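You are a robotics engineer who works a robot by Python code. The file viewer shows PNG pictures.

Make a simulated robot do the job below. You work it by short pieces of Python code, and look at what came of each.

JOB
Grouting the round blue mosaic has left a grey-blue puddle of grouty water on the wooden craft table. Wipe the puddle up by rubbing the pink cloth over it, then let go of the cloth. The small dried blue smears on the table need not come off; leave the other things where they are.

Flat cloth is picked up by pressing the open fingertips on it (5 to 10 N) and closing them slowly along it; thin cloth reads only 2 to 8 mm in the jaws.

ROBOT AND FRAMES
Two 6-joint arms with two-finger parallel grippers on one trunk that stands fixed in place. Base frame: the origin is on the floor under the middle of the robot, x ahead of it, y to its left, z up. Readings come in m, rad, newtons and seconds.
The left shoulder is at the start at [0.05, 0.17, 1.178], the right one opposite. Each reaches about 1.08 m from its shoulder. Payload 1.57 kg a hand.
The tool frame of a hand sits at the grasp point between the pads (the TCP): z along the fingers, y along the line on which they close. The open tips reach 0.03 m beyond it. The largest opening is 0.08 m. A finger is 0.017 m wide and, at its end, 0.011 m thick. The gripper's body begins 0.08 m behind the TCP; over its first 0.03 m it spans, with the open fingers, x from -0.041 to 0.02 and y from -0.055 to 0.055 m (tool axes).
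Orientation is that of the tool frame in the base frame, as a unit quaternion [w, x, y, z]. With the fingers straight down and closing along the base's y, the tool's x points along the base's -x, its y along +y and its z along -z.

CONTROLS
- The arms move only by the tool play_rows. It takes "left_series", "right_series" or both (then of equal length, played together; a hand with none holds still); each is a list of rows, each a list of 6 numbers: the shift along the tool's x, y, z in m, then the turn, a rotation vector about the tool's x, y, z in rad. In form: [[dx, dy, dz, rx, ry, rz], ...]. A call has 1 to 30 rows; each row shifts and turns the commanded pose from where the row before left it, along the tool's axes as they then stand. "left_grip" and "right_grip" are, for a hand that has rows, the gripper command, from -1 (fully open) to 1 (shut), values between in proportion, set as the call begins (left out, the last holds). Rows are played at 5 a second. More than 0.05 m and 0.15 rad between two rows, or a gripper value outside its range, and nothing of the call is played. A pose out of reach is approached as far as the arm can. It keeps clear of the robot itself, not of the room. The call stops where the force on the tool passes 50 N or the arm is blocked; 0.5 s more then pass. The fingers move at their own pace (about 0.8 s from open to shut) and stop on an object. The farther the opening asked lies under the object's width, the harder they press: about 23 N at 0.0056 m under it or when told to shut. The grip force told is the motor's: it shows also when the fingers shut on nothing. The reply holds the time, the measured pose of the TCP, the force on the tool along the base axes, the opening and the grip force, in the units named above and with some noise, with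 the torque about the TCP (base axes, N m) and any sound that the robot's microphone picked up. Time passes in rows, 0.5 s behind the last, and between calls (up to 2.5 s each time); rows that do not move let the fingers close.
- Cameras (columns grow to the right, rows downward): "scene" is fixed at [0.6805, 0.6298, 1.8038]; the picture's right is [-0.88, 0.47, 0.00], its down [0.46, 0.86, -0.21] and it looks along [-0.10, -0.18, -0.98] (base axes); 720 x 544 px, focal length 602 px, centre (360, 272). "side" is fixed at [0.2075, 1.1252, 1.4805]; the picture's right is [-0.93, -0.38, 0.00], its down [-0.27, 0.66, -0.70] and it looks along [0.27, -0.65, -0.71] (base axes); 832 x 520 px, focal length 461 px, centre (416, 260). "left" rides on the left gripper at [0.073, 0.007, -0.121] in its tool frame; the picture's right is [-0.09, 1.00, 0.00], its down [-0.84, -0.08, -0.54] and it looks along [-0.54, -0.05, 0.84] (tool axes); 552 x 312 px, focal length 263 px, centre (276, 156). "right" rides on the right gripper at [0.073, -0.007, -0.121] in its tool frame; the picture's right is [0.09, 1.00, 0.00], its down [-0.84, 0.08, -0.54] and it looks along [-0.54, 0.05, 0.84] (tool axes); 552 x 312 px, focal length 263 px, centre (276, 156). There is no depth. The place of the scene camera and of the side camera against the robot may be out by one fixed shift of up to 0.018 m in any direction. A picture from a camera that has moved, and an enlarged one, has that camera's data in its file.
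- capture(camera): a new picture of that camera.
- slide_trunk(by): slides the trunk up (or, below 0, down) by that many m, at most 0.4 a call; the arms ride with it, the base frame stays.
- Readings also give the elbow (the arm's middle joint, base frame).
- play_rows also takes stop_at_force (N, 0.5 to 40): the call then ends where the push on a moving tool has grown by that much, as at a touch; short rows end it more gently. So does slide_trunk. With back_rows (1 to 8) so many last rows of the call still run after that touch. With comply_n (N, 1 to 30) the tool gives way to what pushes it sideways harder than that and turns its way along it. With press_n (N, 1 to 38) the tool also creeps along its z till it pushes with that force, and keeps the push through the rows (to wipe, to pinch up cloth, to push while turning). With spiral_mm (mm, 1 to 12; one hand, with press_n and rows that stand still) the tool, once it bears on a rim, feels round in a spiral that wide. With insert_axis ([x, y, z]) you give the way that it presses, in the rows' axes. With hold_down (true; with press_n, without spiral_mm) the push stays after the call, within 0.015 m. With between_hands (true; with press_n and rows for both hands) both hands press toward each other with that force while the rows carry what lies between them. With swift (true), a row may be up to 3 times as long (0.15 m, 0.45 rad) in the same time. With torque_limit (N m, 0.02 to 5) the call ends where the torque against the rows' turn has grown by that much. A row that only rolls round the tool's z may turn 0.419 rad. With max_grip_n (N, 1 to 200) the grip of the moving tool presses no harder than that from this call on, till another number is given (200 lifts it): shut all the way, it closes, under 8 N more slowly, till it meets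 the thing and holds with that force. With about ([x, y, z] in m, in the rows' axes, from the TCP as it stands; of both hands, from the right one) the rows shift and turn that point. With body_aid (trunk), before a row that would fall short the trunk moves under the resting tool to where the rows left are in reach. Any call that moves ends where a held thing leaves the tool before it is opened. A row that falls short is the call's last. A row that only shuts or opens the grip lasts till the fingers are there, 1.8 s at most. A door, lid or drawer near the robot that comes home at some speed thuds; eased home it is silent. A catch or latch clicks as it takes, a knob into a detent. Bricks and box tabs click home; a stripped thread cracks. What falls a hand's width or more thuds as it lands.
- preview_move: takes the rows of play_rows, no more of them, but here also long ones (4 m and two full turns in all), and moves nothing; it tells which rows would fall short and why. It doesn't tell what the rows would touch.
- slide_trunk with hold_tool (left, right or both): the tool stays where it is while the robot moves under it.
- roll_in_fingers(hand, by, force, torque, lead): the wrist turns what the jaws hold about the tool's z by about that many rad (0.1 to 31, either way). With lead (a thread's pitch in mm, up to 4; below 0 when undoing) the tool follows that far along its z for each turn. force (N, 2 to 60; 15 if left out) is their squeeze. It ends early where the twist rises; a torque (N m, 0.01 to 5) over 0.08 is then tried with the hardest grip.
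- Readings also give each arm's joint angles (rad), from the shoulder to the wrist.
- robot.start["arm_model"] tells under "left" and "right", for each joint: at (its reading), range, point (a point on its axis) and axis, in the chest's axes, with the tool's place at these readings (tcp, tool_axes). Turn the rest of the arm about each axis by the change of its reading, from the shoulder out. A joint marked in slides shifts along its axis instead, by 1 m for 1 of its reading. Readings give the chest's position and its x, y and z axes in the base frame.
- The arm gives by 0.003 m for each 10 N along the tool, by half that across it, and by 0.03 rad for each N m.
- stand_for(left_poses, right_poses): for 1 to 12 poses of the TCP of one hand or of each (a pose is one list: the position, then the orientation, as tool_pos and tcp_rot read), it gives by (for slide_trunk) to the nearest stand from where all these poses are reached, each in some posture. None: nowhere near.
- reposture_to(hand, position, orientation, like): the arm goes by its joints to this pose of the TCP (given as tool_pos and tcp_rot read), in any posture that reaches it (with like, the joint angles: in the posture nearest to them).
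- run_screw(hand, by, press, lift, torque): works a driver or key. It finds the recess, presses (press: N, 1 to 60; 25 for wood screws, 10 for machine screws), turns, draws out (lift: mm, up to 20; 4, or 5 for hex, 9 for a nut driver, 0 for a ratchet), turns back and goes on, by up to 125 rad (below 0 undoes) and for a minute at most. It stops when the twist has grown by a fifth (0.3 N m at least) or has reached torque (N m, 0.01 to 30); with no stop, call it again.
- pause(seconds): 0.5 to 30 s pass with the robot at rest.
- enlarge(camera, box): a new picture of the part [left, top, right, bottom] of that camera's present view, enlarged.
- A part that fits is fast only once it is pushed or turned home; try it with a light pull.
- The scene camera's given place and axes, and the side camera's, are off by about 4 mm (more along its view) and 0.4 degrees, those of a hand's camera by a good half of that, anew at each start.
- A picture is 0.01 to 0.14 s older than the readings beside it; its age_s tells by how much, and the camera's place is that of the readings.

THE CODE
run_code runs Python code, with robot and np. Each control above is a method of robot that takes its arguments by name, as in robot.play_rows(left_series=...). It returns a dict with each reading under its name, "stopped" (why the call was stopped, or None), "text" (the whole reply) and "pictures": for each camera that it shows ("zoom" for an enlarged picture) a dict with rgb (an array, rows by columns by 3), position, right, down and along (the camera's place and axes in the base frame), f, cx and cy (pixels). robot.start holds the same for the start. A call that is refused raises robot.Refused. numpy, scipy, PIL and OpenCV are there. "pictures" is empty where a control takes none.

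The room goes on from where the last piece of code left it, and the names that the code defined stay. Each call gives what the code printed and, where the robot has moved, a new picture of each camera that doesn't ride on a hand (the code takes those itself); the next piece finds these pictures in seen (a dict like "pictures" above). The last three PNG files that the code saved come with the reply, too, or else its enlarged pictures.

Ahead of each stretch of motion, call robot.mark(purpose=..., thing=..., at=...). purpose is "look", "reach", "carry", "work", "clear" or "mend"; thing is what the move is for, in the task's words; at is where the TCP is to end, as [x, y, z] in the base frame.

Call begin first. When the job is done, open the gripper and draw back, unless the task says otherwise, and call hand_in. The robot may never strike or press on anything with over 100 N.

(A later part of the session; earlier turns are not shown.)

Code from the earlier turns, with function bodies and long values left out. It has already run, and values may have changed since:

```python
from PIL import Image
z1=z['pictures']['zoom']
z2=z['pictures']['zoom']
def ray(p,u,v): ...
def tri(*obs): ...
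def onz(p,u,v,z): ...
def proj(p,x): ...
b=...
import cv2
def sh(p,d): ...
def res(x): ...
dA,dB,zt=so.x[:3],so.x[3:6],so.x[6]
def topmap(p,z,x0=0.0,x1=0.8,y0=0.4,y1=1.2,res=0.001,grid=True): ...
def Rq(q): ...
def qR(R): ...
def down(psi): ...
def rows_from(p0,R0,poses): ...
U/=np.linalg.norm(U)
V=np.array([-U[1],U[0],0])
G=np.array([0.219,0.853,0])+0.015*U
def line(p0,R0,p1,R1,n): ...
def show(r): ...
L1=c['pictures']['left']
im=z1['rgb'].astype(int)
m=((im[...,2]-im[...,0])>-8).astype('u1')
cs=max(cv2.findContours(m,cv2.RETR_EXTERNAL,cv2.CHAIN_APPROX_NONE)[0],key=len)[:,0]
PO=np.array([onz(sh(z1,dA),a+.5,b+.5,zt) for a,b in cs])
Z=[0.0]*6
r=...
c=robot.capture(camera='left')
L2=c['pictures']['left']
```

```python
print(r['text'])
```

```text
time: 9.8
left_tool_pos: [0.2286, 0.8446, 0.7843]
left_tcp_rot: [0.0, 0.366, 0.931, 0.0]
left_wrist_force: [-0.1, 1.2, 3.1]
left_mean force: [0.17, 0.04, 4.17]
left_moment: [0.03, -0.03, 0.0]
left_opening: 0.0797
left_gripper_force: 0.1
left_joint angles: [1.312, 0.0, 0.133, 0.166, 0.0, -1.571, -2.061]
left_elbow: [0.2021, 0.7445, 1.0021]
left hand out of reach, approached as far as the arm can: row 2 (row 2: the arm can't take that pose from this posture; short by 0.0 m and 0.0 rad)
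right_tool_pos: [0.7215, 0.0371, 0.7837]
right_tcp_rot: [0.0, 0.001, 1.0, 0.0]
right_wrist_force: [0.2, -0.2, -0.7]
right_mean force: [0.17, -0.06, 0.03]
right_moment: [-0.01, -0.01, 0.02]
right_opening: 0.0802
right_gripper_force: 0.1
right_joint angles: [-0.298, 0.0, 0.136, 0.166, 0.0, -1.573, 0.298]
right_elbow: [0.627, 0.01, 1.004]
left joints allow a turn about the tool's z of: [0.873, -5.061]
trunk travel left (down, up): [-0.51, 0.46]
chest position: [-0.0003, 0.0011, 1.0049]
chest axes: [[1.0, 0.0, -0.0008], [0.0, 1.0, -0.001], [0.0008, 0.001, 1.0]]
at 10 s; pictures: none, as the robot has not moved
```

```python
r=robot.slide_trunk(by=-0.001);show(r)
if 5<=r['left_wrist_force'][2]<=12:
    for g in (-0.5,0.0,0.5):
        r=robot.play_rows(left_series=[Z],left_grip=g);show(r)
    r=robot.play_rows(left_series=[Z]*3,left_grip=1);show(r);print(r.get('left_mean force'))
c=robot.capture(camera='left');L2=c['pictures']['left'];Image.fromarray(L2['rgb']).resize((1104,624)).save('l.png')
```

```text
stopped None | t 10.6 pos [0.2285, 0.8446, 0.7839] rot [-0.001, 0.366, 0.931, 0.0] F [-0.5, 0.1, 5.8] M [0.02, 0.0, 0.02] open 0.0797 gf 0.1 | R [0.7224, 0.0372, 0.7832] [0.3, 0.3, -0.3] chest [-0.0003, 0.0009, 1.0044]
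stopped None | t 12.0 pos [0.2285, 0.8441, 0.7837] rot [-0.001, 0.365, 0.931, 0.0] F [-0.6, 0.0, 8.5] M [0.03, -0.01, -0.01] open 0.0589 gf 1.1 | R [0.7223, 0.0371, 0.7829] [-0.4, -0.1, -0.5] chest [0.0009, 0.0006, 1.0036]
stopped None | t 13.0 pos [0.2283, 0.8443, 0.7837] rot [-0.002, 0.365, 0.931, -0.001] F [0.7, -0.5, 8.5] M [0.03, -0.03, 0.05] open 0.0399 gf 1.4 | R [0.7223, 0.0371, 0.7828] [0.0, 0.3, 0.3] chest [0.001, 0.0005, 1.0036]
stopped None | t 14.0 pos [0.2286, 0.8442, 0.7837] rot [-0.002, 0.365, 0.931, -0.001] F [0.0, 0.5, 9.1] M [0.04, 0.02, 0.0] open 0.0197 gf 2.2 | R [0.7222, 0.0371, 0.7829] [0.8, -1.0, -0.8] chest [0.0009, 0.0006, 1.0036]
stopped None | t 15.4 pos [0.2288, 0.8441, 0.7837] rot [-0.002, 0.365, 0.931, -0.001] F [0.0, 1.1, 7.9] M [0.01, 0.01, 0.04] open 0.0091 gf 14.2 | R [0.7223, 0.0371, 0.7829] [-0.3, 0.0, -0.1] chest [0.0009, 0.0006, 1.0036]
[0.11, 0.38, 8.71]
at 15 s; pictures: scene, side, l.png
```

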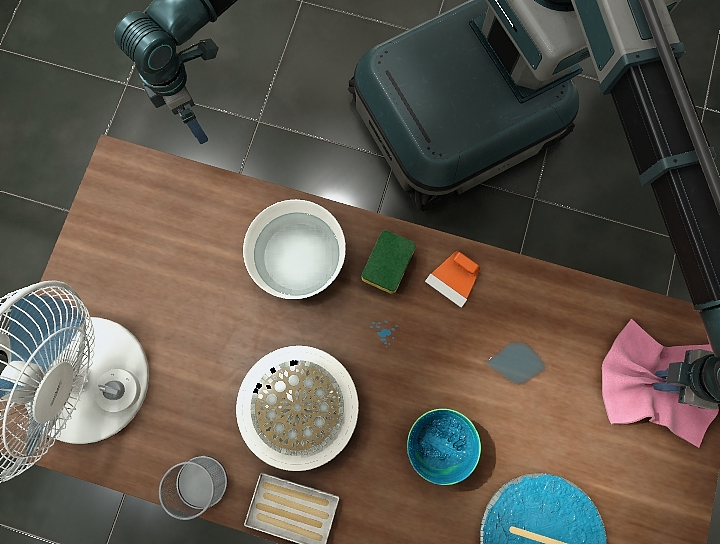

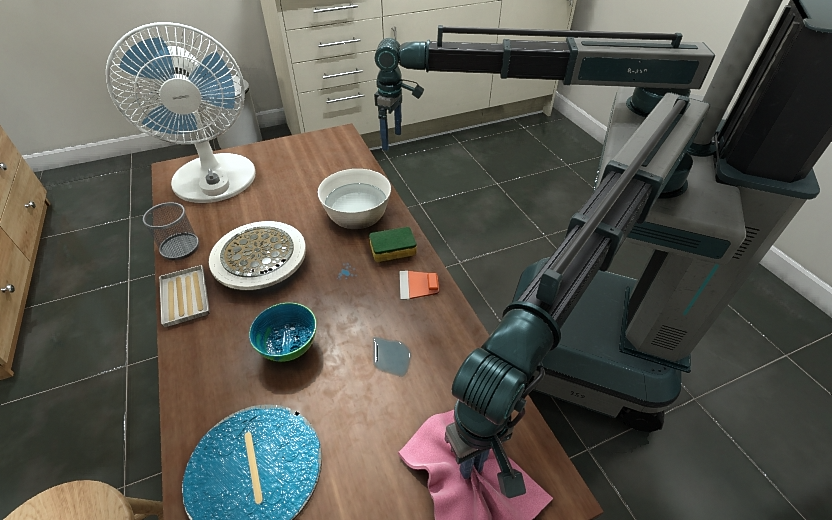

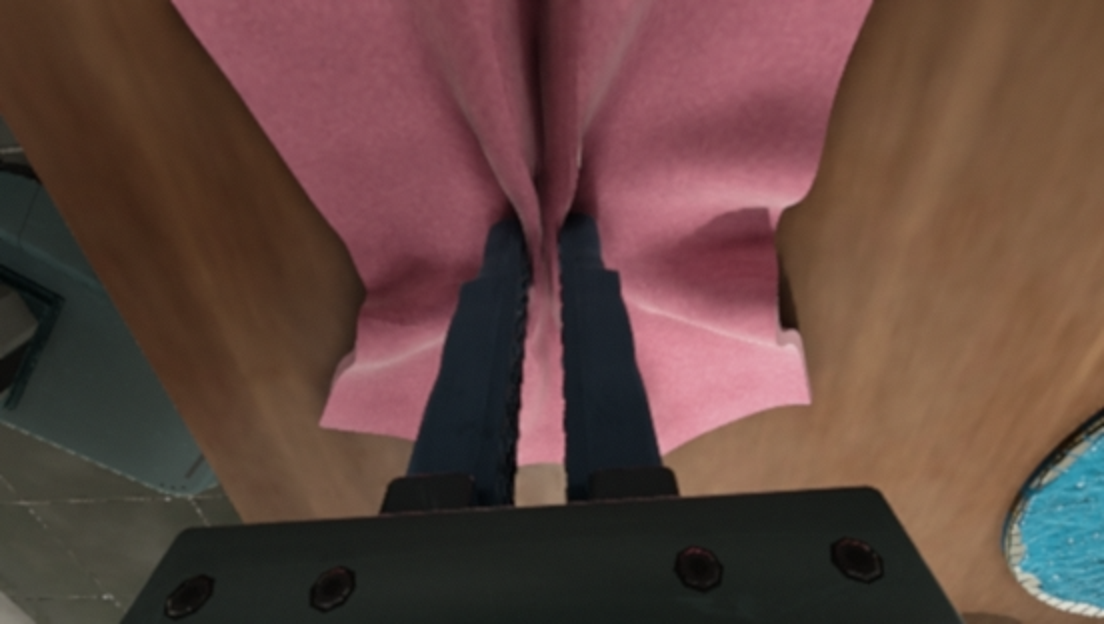

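```python
print(c['left_opening'],c['left_gripper_force'],c['left_wrist_force'])
def uvmap(p,z,u0=-0.6,u1=0.1,v0=0.55,v1=1.05,res=0.0007,grid=True):
    us=np.arange(u0,u1,res);vs=np.arange(v1,v0,-res)
    A,B=np.meshgrid(us,vs);D=A[...,None]*U+B[...,None]*V+np.array([0,0,z])-p['position']
    w=D@p['along'];u=p['cx']+p['f']*(D@p['right'])/w;v=p['cy']+p['f']*(D@p['down'])/w
    im=cv2.remap(np.ascontiguousarray(p['rgb']),(u-0.5).astype('f4'),(v-0.5).astype('f4'),cv2.INTER_LINEAR)
    if grid:
        o=im.copy()
        for g in np.arange(np.ceil(u0*20)/20,u1,0.05):
            k=int(round((g-u0)/res));cv2.line(o,(k,0),(k,im.shape[0]),(255,255,0),1);cv2.putText(im,'%.2f'%g,(k+2,12),0,0.4,(255,255,255))
        for g in np.arange(np.ceil(v0*20)/20,v1,0.05):
            k=int(round((v1-g)/res));cv2.line(o,(0,k),(im.shape[1],k),(255,255,0),1);cv2.putText(im,'%.2f'%g,(2,k-2),0,0.4,(255,255,255))
        im=cv2.addWeighted(im,0.75,o,0.25,0)
        pts=np.stack([(PO@U-u0)/res,(v1-PO@V)/res],1).astype('i4');cv2.polylines(im,[pts],True,(0,255,0),1)
    return im
Image.fromarray(uvmap(sh(seen['scene'],dA),zt)).save('m1.png')
Image.fromarray(uvmap(sh(seen['side'],dB),zt)).save('m2.png')
P=np.array(r['left_tool_pos']);print(P@U,P@V)
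b=np.array([0.6034,0.7622,0]);print('bowl',b@U,b@V)
```

```text
Traceback (most recent call last):
  File "code13", line 2, in <module>
    print(c['left_opening'],c['left_gripper_force'],c['left_wrist_force'])
          ~^^^^^^^^^^^^^^^^
KeyError: 'left_opening'
at 15 s; pictures: none, as the robot has not moved
```

```python
def uvmap(p,z,u0=-0.6,u1=0.1,v0=0.55,v1=1.05,res=0.0007,grid=True):
    us=np.arange(u0,u1,res);vs=np.arange(v1,v0,-res)
    A,B=np.meshgrid(us,vs);D=A[...,None]*U+B[...,None]*V+np.array([0,0,z])-p['position']
    w=D@p['along'];u=p['cx']+p['f']*(D@p['right'])/w;v=p['cy']+p['f']*(D@p['down'])/w
    im=cv2.remap(np.ascontiguousarray(p['rgb']),(u-0.5).astype('f4'),(v-0.5).astype('f4'),cv2.INTER_LINEAR)
    if grid:
        o=im.copy()
        for g in np.arange(np.ceil(u0*20)/20,u1,0.05):
            k=int(round((g-u0)/res));cv2.line(o,(k,0),(k,im.shape[0]),(255,255,0),1);cv2.putText(im,'%.2f'%g,(k+2,12),0,0.4,(255,255,255))
        for g in np.arange(np.ceil(v0*20)/20,v1,0.05):
            k=int(round((v1-g)/res));cv2.line(o,(0,k),(im.shape[1],k),(255,255,0),1);cv2.putText(im,'%.2f'%g,(2,k-2),0,0.4,(255,255,255))
        im=cv2.addWeighted(im,0.75,o,0.25,0)
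        pts=np.stack([(PO@U-u0)/res,(v1-PO@V)/res],1).astype('i4');cv2.polylines(im,[pts],True,(0,255,0),1)
    return im
a=robot.capture(camera='scene')['pictures']['scene'];b_=robot.capture(camera='side')['pictures']['side']
Image.fromarray(uvmap(sh(a,dA),zt)).save('m1.png')
Image.fromarray(uvmap(sh(b_,dB),zt)).save('m2.png')
P=np.array(r['left_tool_pos']);print(P@U,P@V)
b=np.array([0.6034,0.7622,0]);print('bowl',b@U,b@V)
```

```text
-0.409621458476443 0.7726994957650948
bowl -0.08012508195272622 0.9688242210236432
at 15 s; pictures: m1.png, m2.png
```

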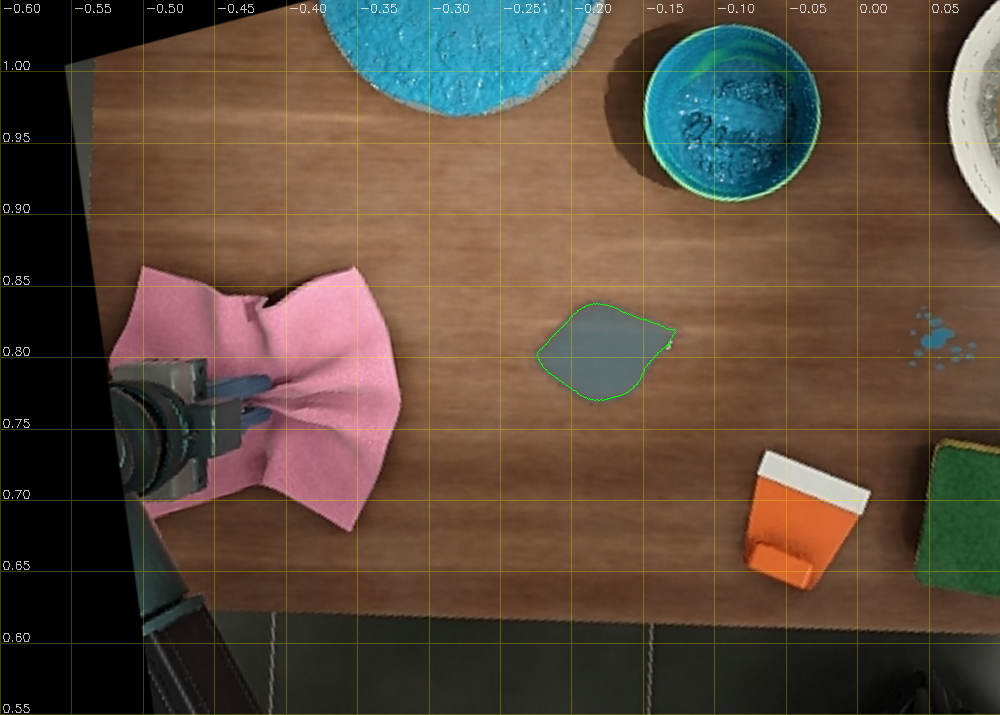

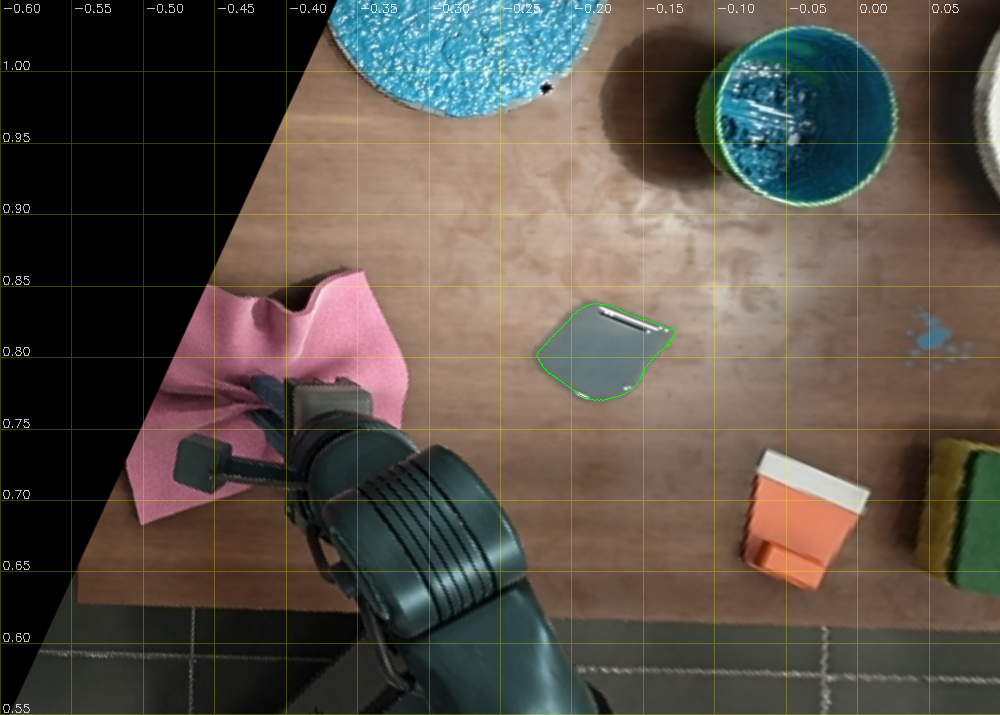

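```python
from scipy.interpolate import CubicSpline, PchipInterpolator
cur=np.array([P@U,P@V])
def path_rows(pts,step,ramp=True):
    pts=np.array(pts,float);d=np.r_[0,np.cumsum(np.linalg.norm(np.diff(pts,axis=0),axis=1))]
    f=PchipInterpolator(d,pts);q=f(np.linspace(0,d[-1],2000));sL=np.r_[0,np.cumsum(np.linalg.norm(np.diff(q,axis=0),axis=1))]
    n=int(np.ceil(sL[-1]/step))+1
    w=np.minimum(1,np.minimum(np.arange(1,n+1),np.arange(n,0,-1))/2.);t=np.r_[0,np.cumsum(w)/w.sum()]*sL[-1]
    Q=np.stack([np.interp(t,sL,q[:,0]),np.interp(t,sL,q[:,1])],1);D=np.diff(Q,axis=0)
    return [[float(-a),float(b),0,0,0,0] for a,b in D],Q
def xyz(uv,z=0.784): return [float(k) for k in (uv[0]*U+uv[1]*V+[0,0,z])]
rows,Q=path_rows([cur,(-0.32,0.79),(-0.23,0.802),(-0.18,0.806),(-0.138,0.815)],0.016)
pv=robot.preview_move(left_series=rows)['text'];print(len(rows),pv)
if pv.startswith('every'):
    robot.mark(purpose='work',thing='puddle of grouty water',at=xyz(Q[-1]))
    r=robot.play_rows(left_series=rows);show(r);cur=Q[-1];print([l for l in r['text'].split('\n') if 'reach' in l or 'sound' in l])
    L2=robot.capture(camera='left')['pictures']['left'];Image.fromarray(L2['rgb']).resize((1104,624)).save('l.png')
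    a=robot.capture(camera='scene')['pictures']['scene'];Image.fromarray(uvmap(sh(a,dA),zt)).save('m1.png')
```

```text
19 every row is in reach
stopped None | t 19.6 pos [0.4558, 0.6926, 0.784] rot [-0.005, 0.364, 0.931, -0.002] F [-3.4, 1.6, 9.3] M [0.06, 0.07, 0.03] open 0.009 gf 14.3 | R [0.7223, 0.0371, 0.7829] [-0.4, -0.9, 0.6] chest [0.0009, 0.0005, 1.0036]
[]
at 20 s; pictures: scene, side, l.png, m1.png
```

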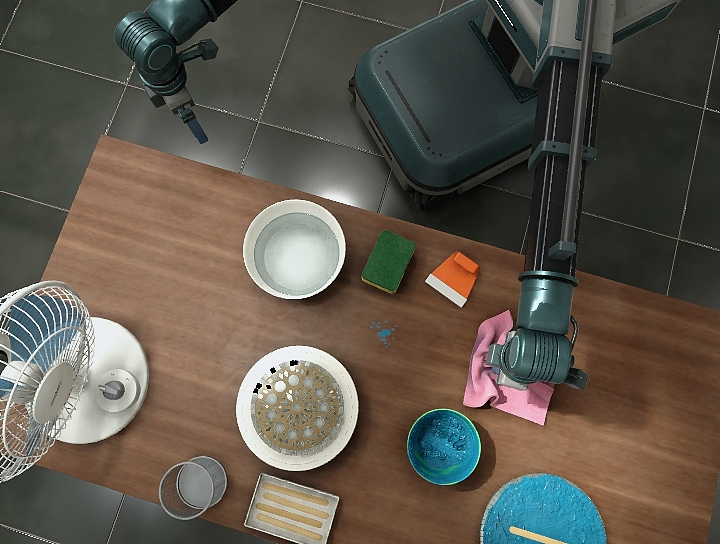

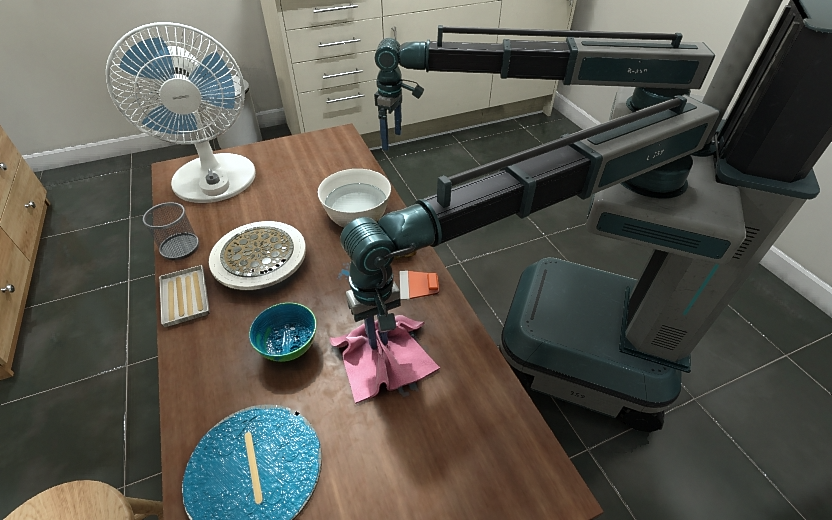

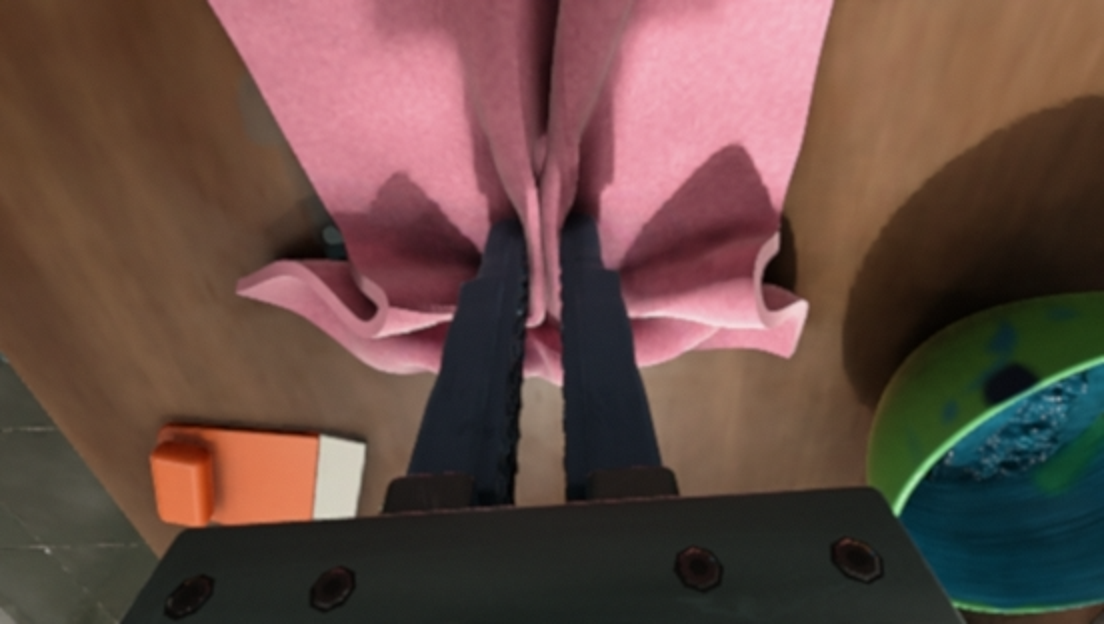

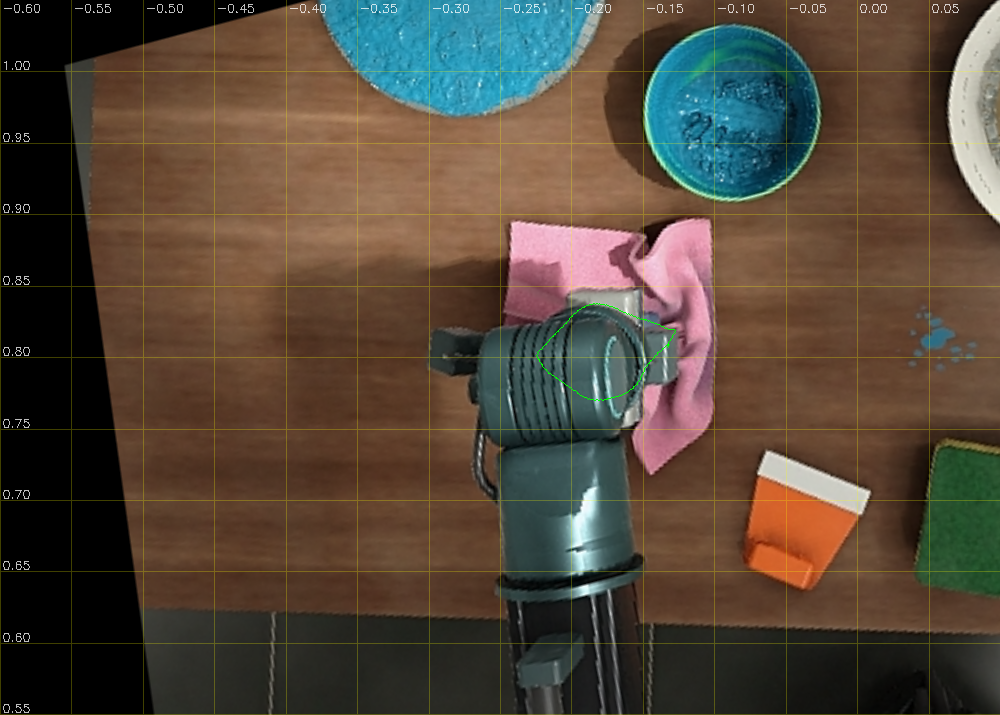

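```python
e1=robot.enlarge(camera='side',box=[310,295,486,415])['pictures']['zoom']
e2=robot.enlarge(camera='left',box=[60,0,290,160])['pictures']['zoom']
Image.fromarray(e1['rgb']).save('a.png')
m1=uvmap(sh(e1,dB),0.752,-0.35,0.0,0.65,0.95,0.0005);m2=uvmap(e2,0.752,-0.35,0.0,0.65,0.95,0.0005)
Image.fromarray(np.hstack([m1,m2])).save('m1.png');Image.fromarray(e2['rgb']).save('b.png')
```

```text
at 20 s; pictures: a.png, m1.png, b.png
```

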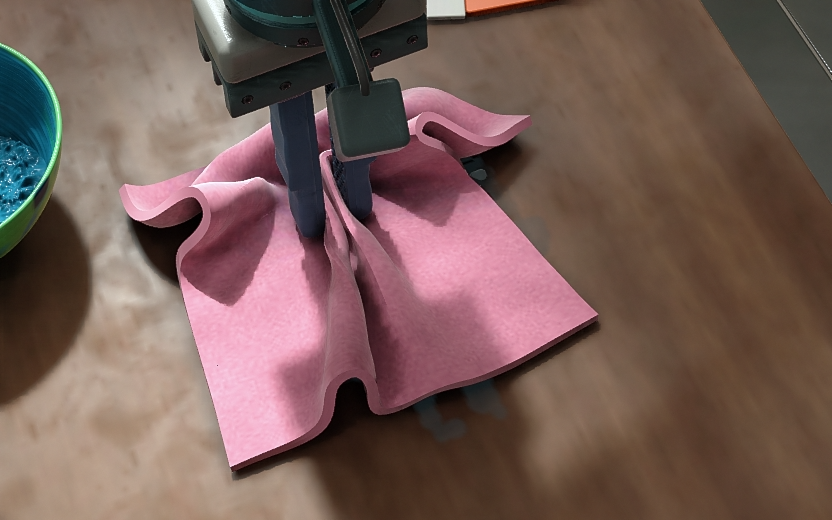

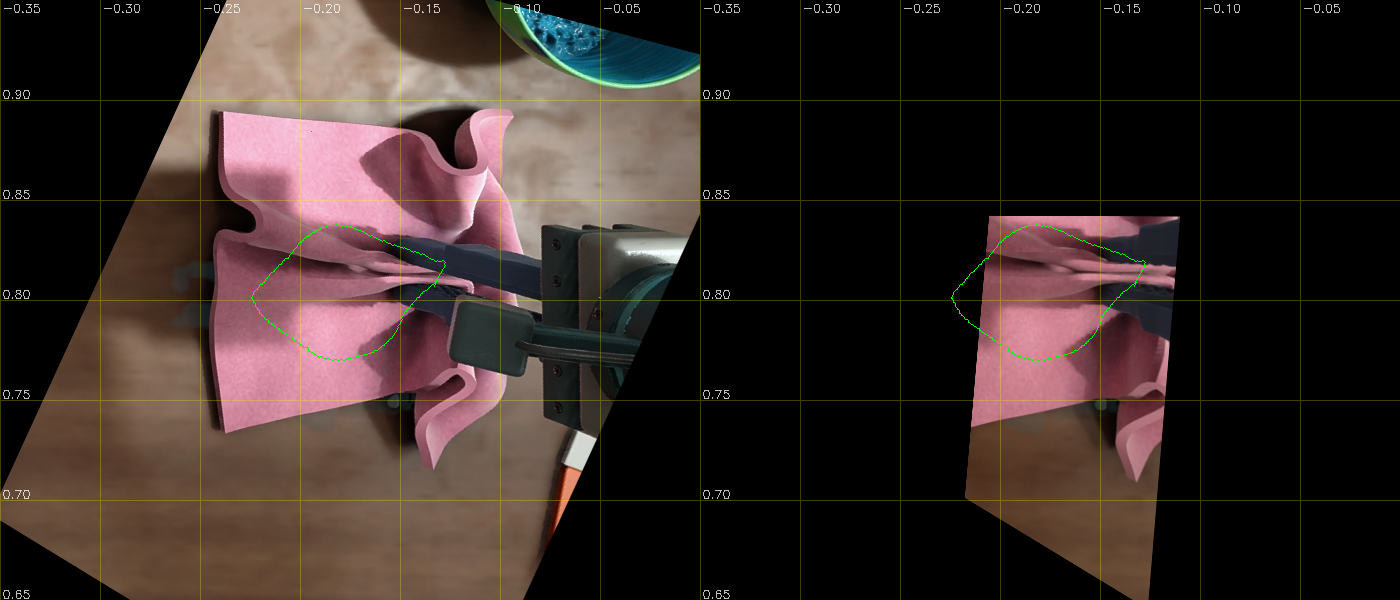

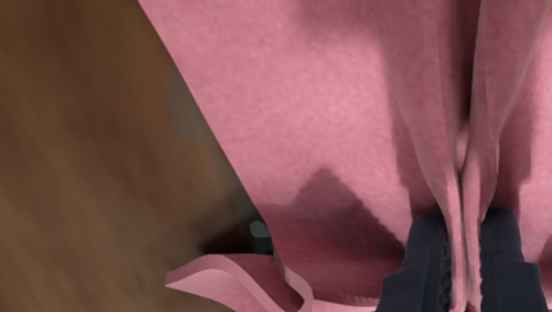

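```python
pts=[cur,(-0.14,0.83),(-0.16,0.84),(-0.22,0.838),(-0.255,0.82),(-0.26,0.79),(-0.235,0.755),(-0.19,0.742),(-0.155,0.748),(-0.137,0.78),(-0.128,0.81),(-0.145,0.823),(-0.21,0.82),(-0.238,0.80),(-0.225,0.773),(-0.19,0.763),(-0.16,0.768),(-0.148,0.79),(-0.16,0.803),(-0.205,0.802),(-0.218,0.792),(-0.2,0.782),(-0.15,0.785),(-0.135,0.80),(-0.15,0.808),(-0.27,0.803),(-0.395,0.785)]
rows,Q=path_rows(pts,0.0135);print(len(rows))
def run(rows,Q):
    global r,cur
    n=int(np.ceil(len(rows)/30));k=int(np.ceil(len(rows)/n))
    for i in range(0,len(rows),k):
        r=robot.play_rows(left_series=rows[i:i+k]);show(r);cur=Q[min(i+k,len(rows))]
        msg=[l for l in r['text'].split('\n') if 'reach' in l or 'sound' in l]
        if msg or r['stopped'] or r['left_opening']<0.003 or r['left_wrist_force'][2]>22: print('halt',msg);break
robot.mark(purpose='work',thing='puddle of grouty water',at=xyz(Q[-1]))
run(rows,Q)
def look():
    global e1,e2,L2
    L2=robot.capture(camera='left')['pictures']['left'];Image.fromarray(L2['rgb']).resize((1104,624)).save('l.png')
    e1=robot.enlarge(camera='side',box=[310,295,518,425])['pictures']['zoom']
    e2=robot.enlarge(camera='scene',box=[430,290,630,441])['pictures']['zoom']
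    m1=uvmap(sh(e1,dB),0.752,-0.38,-0.03,0.65,0.95,0.0005);m2=uvmap(sh(e2,dA),0.752,-0.38,-0.03,0.65,0.95,0.0005)
    Image.fromarray(np.hstack([m1,m2])).save('m1.png');Image.fromarray(e1['rgb']).save('a.png')
look()
```

```text
79
stopped None | t 25.5 pos [0.4532, 0.6769, 0.7826] rot [-0.002, 0.365, 0.931, -0.003] F [-2.7, -0.7, 7.3] M [-0.02, 0.08, 0.07] open 0.009 gf 14.8 | R [0.7211, 0.0373, 0.7835] [0.0, -0.2, 0.3] chest [0.0009, 0.0004, 1.0036]
stopped None | t 31.4 pos [0.3919, 0.7054, 0.7834] rot [-0.002, 0.363, 0.932, 0.0] F [-1.4, 2.1, 8.1] M [0.08, 0.09, 0.02] open 0.009 gf 14.7 | R [0.721, 0.0375, 0.7835] [0.8, -0.3, -0.4] chest [0.0007, 0.0007, 1.0036]
stopped None | t 36.9 pos [0.2489, 0.8435, 0.7832] rot [0.002, 0.365, 0.931, -0.002] F [3.1, -1.4, 8.4] M [-0.03, -0.02, 0.02] open 0.009 gf 14.4 | R [0.7221, 0.0379, 0.7827] [0.2, -0.1, 0.6] chest [0.0011, 0.0005, 1.0036]
at 37 s; pictures: scene, side, l.png, m1.png, a.png
```

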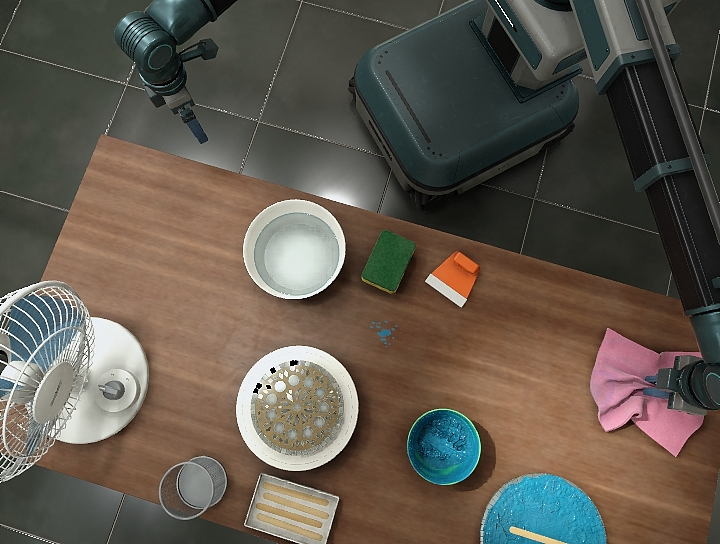

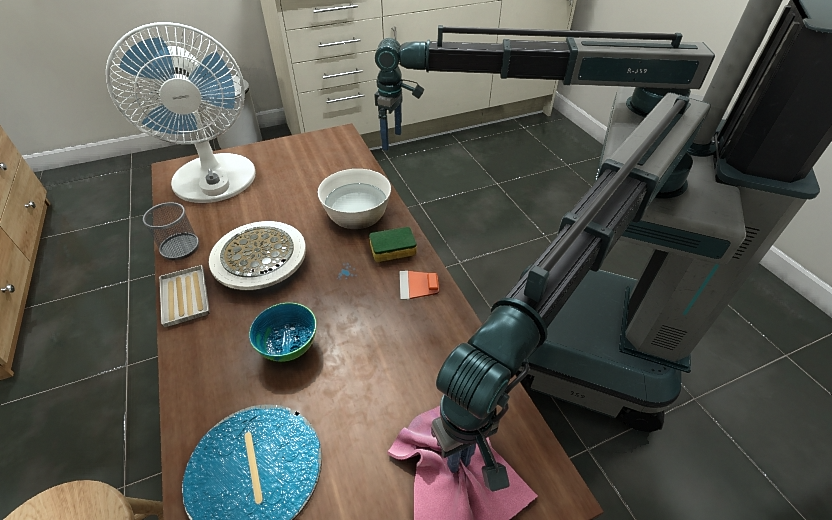

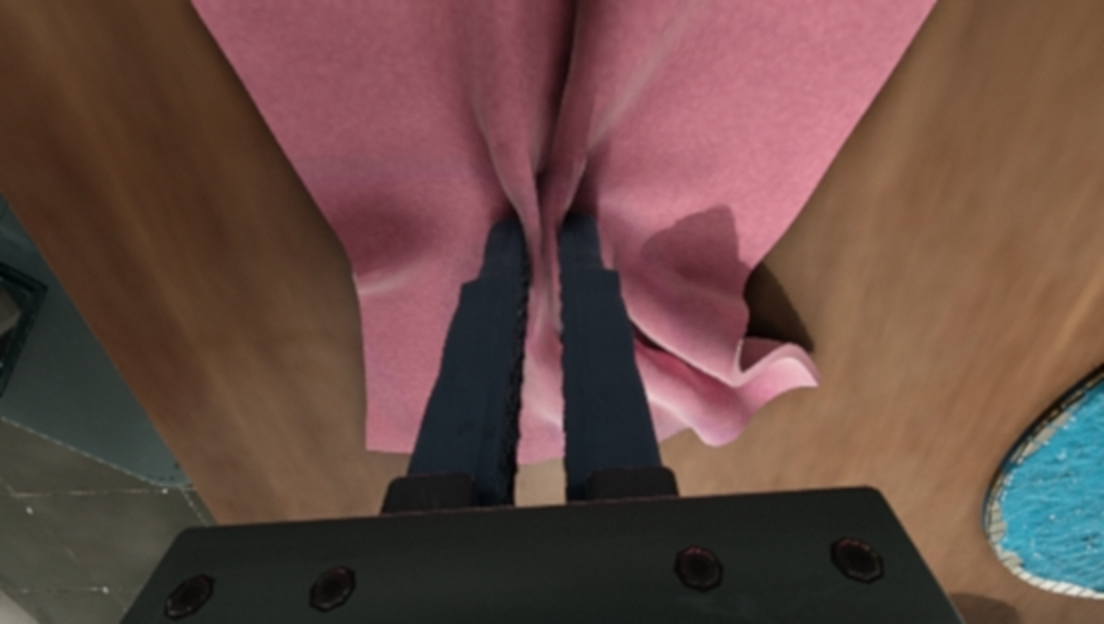

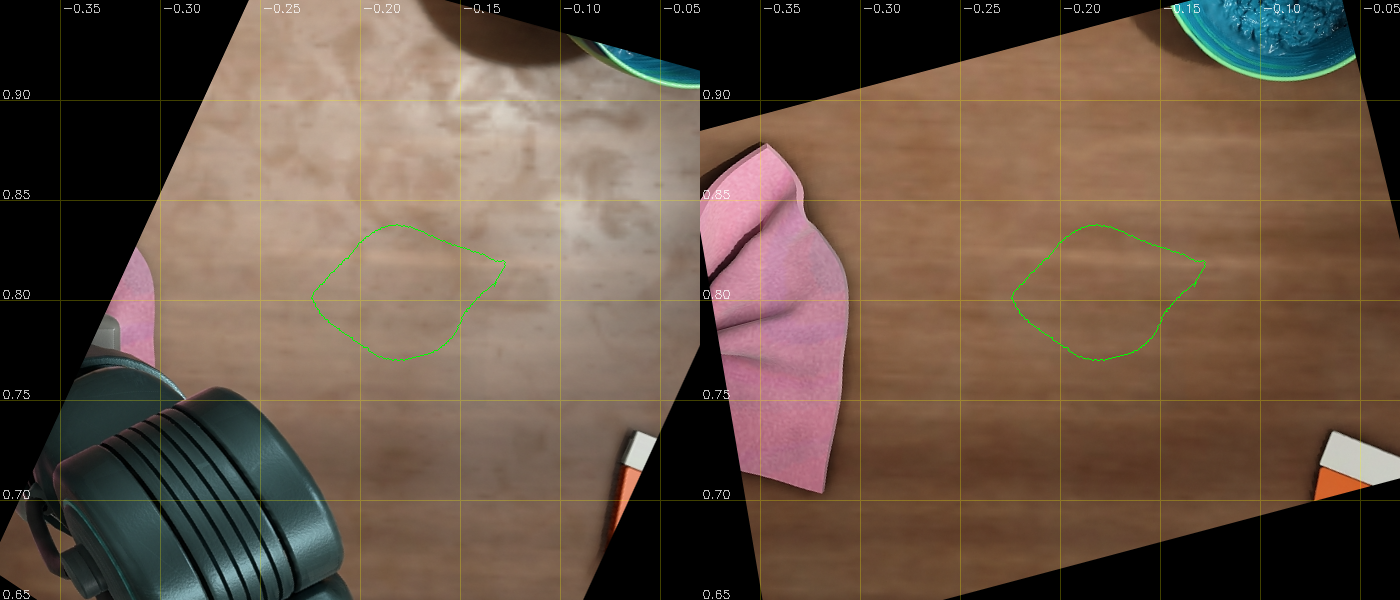

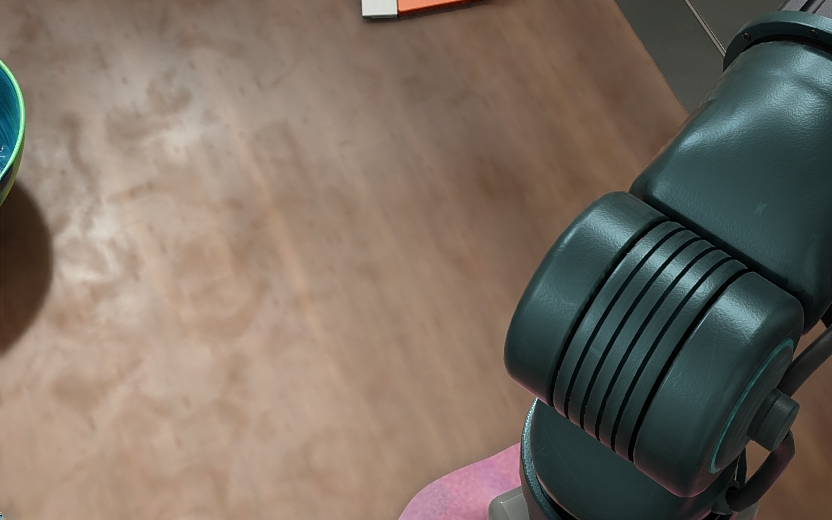

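```python
def cmp():
    n1=robot.enlarge(camera='scene',box=[440,280,720,490])['pictures']['zoom']
    n2=robot.enlarge(camera='side',box=[330,300,620,520])['pictures']['zoom']
    def chroma(p):
        a=cv2.GaussianBlur(p['rgb'].astype('f4'),(0,0),1.5)+3;return np.log(a[...,2]/a[...,0])
    for nm,n,o in (('a',n1,z1),('b',n2,z2)):
        d=chroma(n)-chroma(o);d-=np.median(d)
        g=np.clip(128+d*900,0,255).astype('u1')
        Image.fromarray(np.hstack([n['rgb'],np.dstack([g]*3)])).save(nm+'.png')
cmp()
```

```text
at 37 s; pictures: a.png, b.png
```

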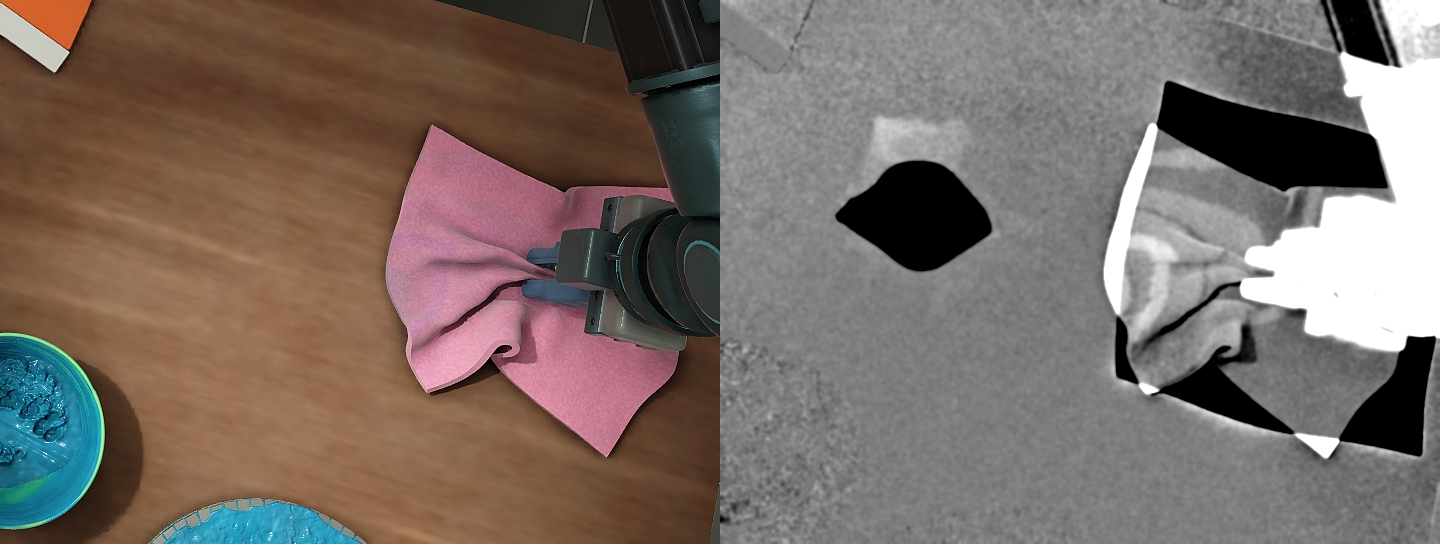

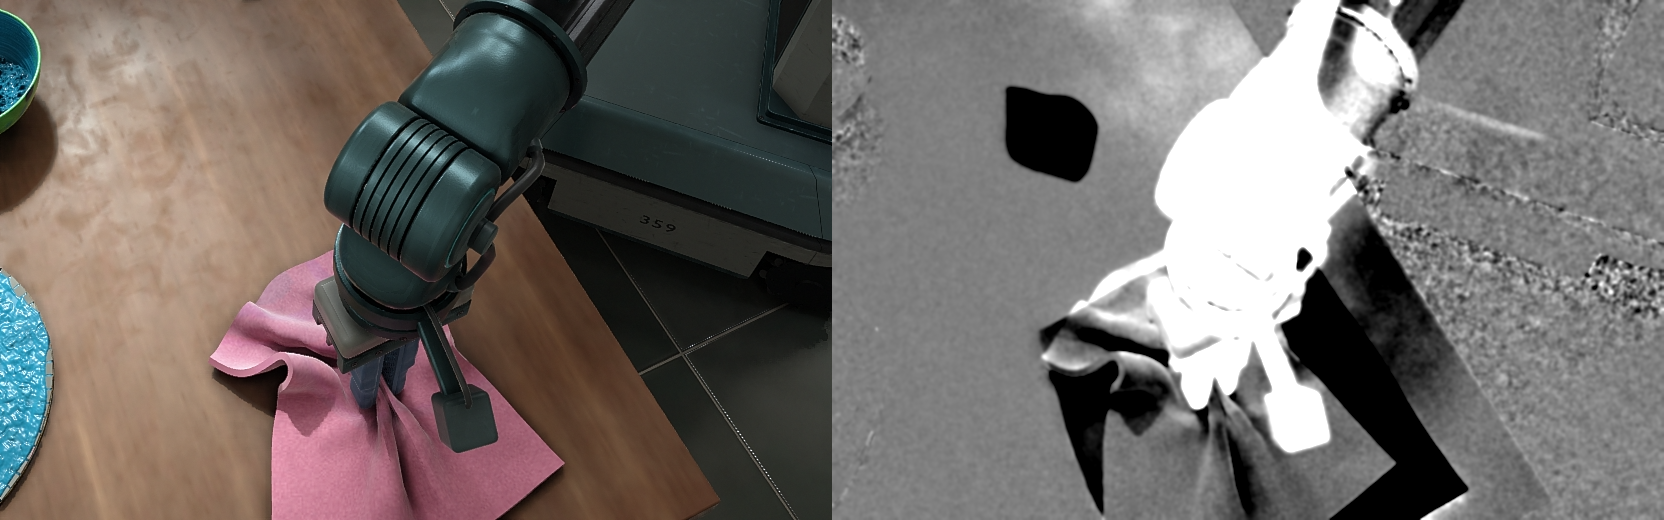

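```python
ns=[robot.enlarge(camera='scene',box=[440,280,720,490])['pictures']['zoom'] for _ in range(3)]
def fm(p): return cv2.GaussianBlur(uvmap(sh(p,dA),0.752,-0.33,-0.05,0.68,0.92,0.0005,grid=False).astype('f4'),(0,0),2)+1
def film(ns):
    N=np.mean([fm(n) for n in ns],0);O=fm(z1)
    cn=np.log(N[...,2]/N[...,0]);co=np.log(O[...,2]/O[...,0]);d=cn-co;d-=np.median(d)
    ins=d<-0.03
    # estimate bare wood inside the old outline by interpolation along the grain
    base=co.copy();ins=cv2.dilate(ins.astype('u1'),np.ones((9,9)))>0
    for j in range(base.shape[0]):
        k=np.where(~ins[j])[0];base[j]=np.interp(np.arange(base.shape[1]),k,co[j,k])
    d2=cn-base;d2-=np.median(d2)
    ims=[]
    for a in (d2*1400,(cn-np.median(cn))*900):
        g=np.dstack([np.clip(110+a,0,255).astype('u1')]*3)
        for uu in np.arange(-0.3,-0.05,0.05): k=int((uu+0.33)/0.0005);cv2.line(g,(k,0),(k,10),(255,255,0));cv2.putText(g,'%.2f'%uu,(k+2,12),0,0.4,(255,255,0))
        for vv in np.arange(0.7,0.92,0.05): k=int((0.92-vv)/0.0005);cv2.line(g,(550,k),(560,k),(255,255,0));cv2.putText(g,'%.2f'%vv,(520,k-2),0,0.4,(255,255,0))
        ims.append(g)
    Image.fromarray(np.hstack(ims)).save('f.png')
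    print('puddle contrast',d.min())
    for vv in np.arange(0.85,0.71,-0.01):
        j=int((0.92-vv)/0.0005);print('%.2f'%vv,' '.join('%4d'%(1000*d2[j-8:j+8,int((uu+0.33)/0.0005)-10:int((uu+0.33)/0.0005)+10].mean()) for uu in np.arange(-0.28,-0.095,0.01)))
film(ns)
```

```text
puddle contrast -0.8989189
0.85   -8  -11  -12  -11   -8   -9   -6   -3    0   -5    0   -3   -4    1   -5   -1   -1    0    3
0.84  -13  -10   -8  -11   -9   -7    0    3    1   -1  -27   -5    6    4    0    1    0    1    4
0.83  -10  -11  -10  -12   -6   -6    0    1  -13  -34  -38  -28   16   16   21    2    2    5    7
0.82   -9  -10  -10   -7   -6    0   -2    0  -14  -12    0    1   31   32   42   12    1    3    7
0.81   -8  -12   -5   -2    0    2    5  -14  -25  -18  -11   -4   14   21   41   19    6   11   10
0.80  -10  -12   -9   -9    0   12   11    8   -2  -17  -31  -24    8  -11   45   27    6    9   10
0.79  -10   -7   -2    3    7    5   22   13   -4   -8   -1   16   41   38   26    8    6    8    5
0.78  -11   -6   -7   -6   -6   -5    2   15    7   -6    7   40   56   45   29    7    5   11    8
0.77  -10   -6   -6   -7   -5   -6   -4   -2   12   16   33   35   35   54   40    5    6   10    9
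0.76   -5   -9   -5   -5   -7   -7   -5    2    7   27   33   37   37   59   51    5   11   12    7
0.75   -2   -3   -3   -6   -7   -4    1    3   14   34   37   45   62   75   62    7   10   13   11
0.74   -3   -6   -2   -4   -4   -3    4    2   14   35   22   29   18   12    9    6   11   10   14
0.73   -3   -2   -3   -2   -5   -8   -3   -5    0    5    9    3    6    5   14   15   17   16   14
0.72   -9   -7   -7   -7   -5  -12   -5    3   -2    6    6    5    9   11   15   18   12   18   16
0.71   -3   -1   -4   -6   -6   -4   -1    1    6    8   10   12   11   12   13   12   12   12   14
at 37 s; pictures: f.png
```

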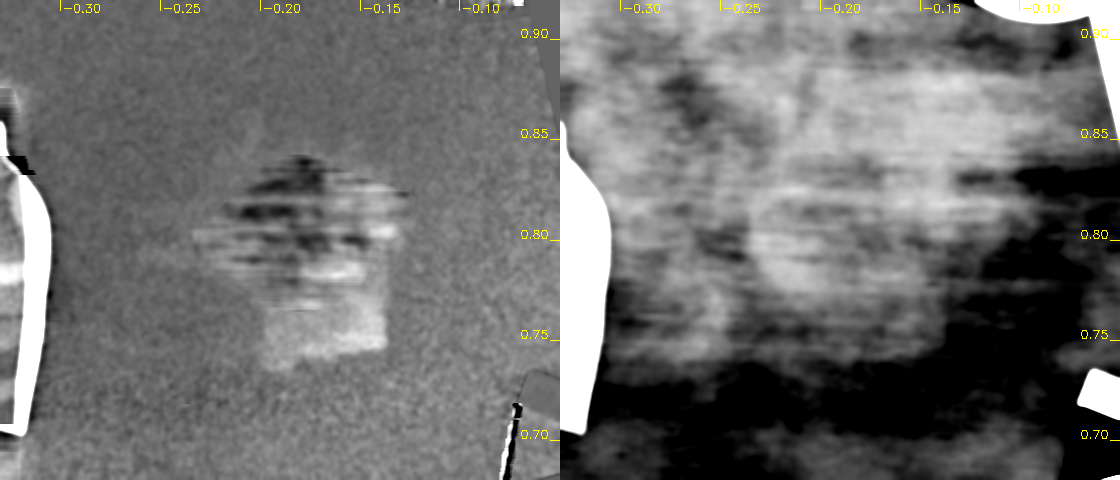

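```python
th=np.arange(-np.pi/2,-np.pi/2+3.5*2*np.pi+0.01,np.pi/6)
loop=[(-0.189+0.027*np.cos(t),0.772+0.024*np.sin(t)) for t in th]
pts=[cur,(-0.32,0.768),(-0.24,0.751)]+loop+[(-0.25,0.793),(-0.40,0.776)]
rows,Q=path_rows(pts,0.0135);print(len(rows))
robot.mark(purpose='work',thing='puddle of grouty water',at=xyz(Q[-1]))
run(rows,Q)
cmp()
ns=[robot.enlarge(camera='scene',box=[440,280,720,490])['pictures']['zoom'] for _ in range(2)]
film(ns)
```

```text
74
stopped None | t 42.2 pos [0.3704, 0.7143, 0.7841] rot [0.002, 0.365, 0.931, 0.0] F [3.5, 2.4, 9.1] M [0.02, -0.1, 0.05] open 0.009 gf 14.5 | R [0.722, 0.0381, 0.7827] [1.3, 1.2, -0.2] chest [0.0012, 0.0006, 1.0036]
stopped None | t 47.7 pos [0.3655, 0.6998, 0.7834] rot [0.0, 0.364, 0.931, 0.0] F [1.6, 2.6, 8.6] M [0.09, -0.06, 0.01] open 0.009 gf 14.5 | R [0.722, 0.0381, 0.7828] [-0.1, -0.3, 0.7] chest [0.001, 0.0007, 1.0036]
stopped None | t 52.9 pos [0.2386, 0.8393, 0.782] rot [0.002, 0.365, 0.931, -0.002] F [1.9, -1.6, 7.0] M [-0.07, -0.07, 0.04] open 0.009 gf 14.5 | R [0.7221, 0.0379, 0.7827] [-0.5, 0.0, -0.7] chest [0.0011, 0.0005, 1.0036]
puddle contrast -0.92136633
0.85   -6  -10   -7   -7   -5   -7   -3   -4   -5   -4   -2   -3   -3   -4   -3    0    1    3    6
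0.84  -11   -8   -6   -8   -6   -5   -4   -5   -8  -12  -39  -20   -3   -1    0    2    0    3    2
0.83  -10  -10   -8   -9   -5   -6   -7   -5  -22  -46  -50  -40    2    2    8    2    3    6    5
0.82   -7   -9   -9   -8   -8   -6   -9   -9  -25  -21   -8   -8   22   21   33    3   -2    5   11
0.81   -7  -10  -11   -8   -9   -4   -1  -20  -36  -29  -20  -13    0    8   28    3    5   13   12
0.80  -11   -9  -10  -11   -9    8    4    1  -11  -29  -44  -38   -5  -35   27   15    9   10   12
0.79   -8   -7   -8  -10   -6   -4   16    2  -16  -22  -17    2   21   16    4    8    9    8    7
0.78   -9   -5   -8   -7   -6   -4   -1    8    0  -17   -2   27   42   29    9    9    7   11   10
0.77   -8   -5   -5   -7   -7   -6   -2    0    0   -3   12    3   -3    9    9    6    8   13    9
0.76   -4   -7   -3   -2   -4   -4   -3    4    0    4    7   11    8    5    6    9   10   16    7
0.75    0   -1   -3   -2   -6   -1    2    4    6    4    7    9   10    7    8   10   12   15   11
0.74   -3   -5    0   -1   -1   -1    5    4   -2    8    8    8   13   11   10    8   15   16   19
0.73   -4   -2   -4    0   -4   -5   -1   -2    3    2    9    8    9    6   15   17   18   19   17
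0.72   -9   -7   -5   -5   -4   -9    0    4    0   10   10    6   11   13   17   17   16   20   19
0.71    1    0   -4   -2   -3   -3   -3    0    6   10   11   10   12   13   14   17   13   15   16
at 53 s; pictures: scene, side, a.png, b.png, f.png
```

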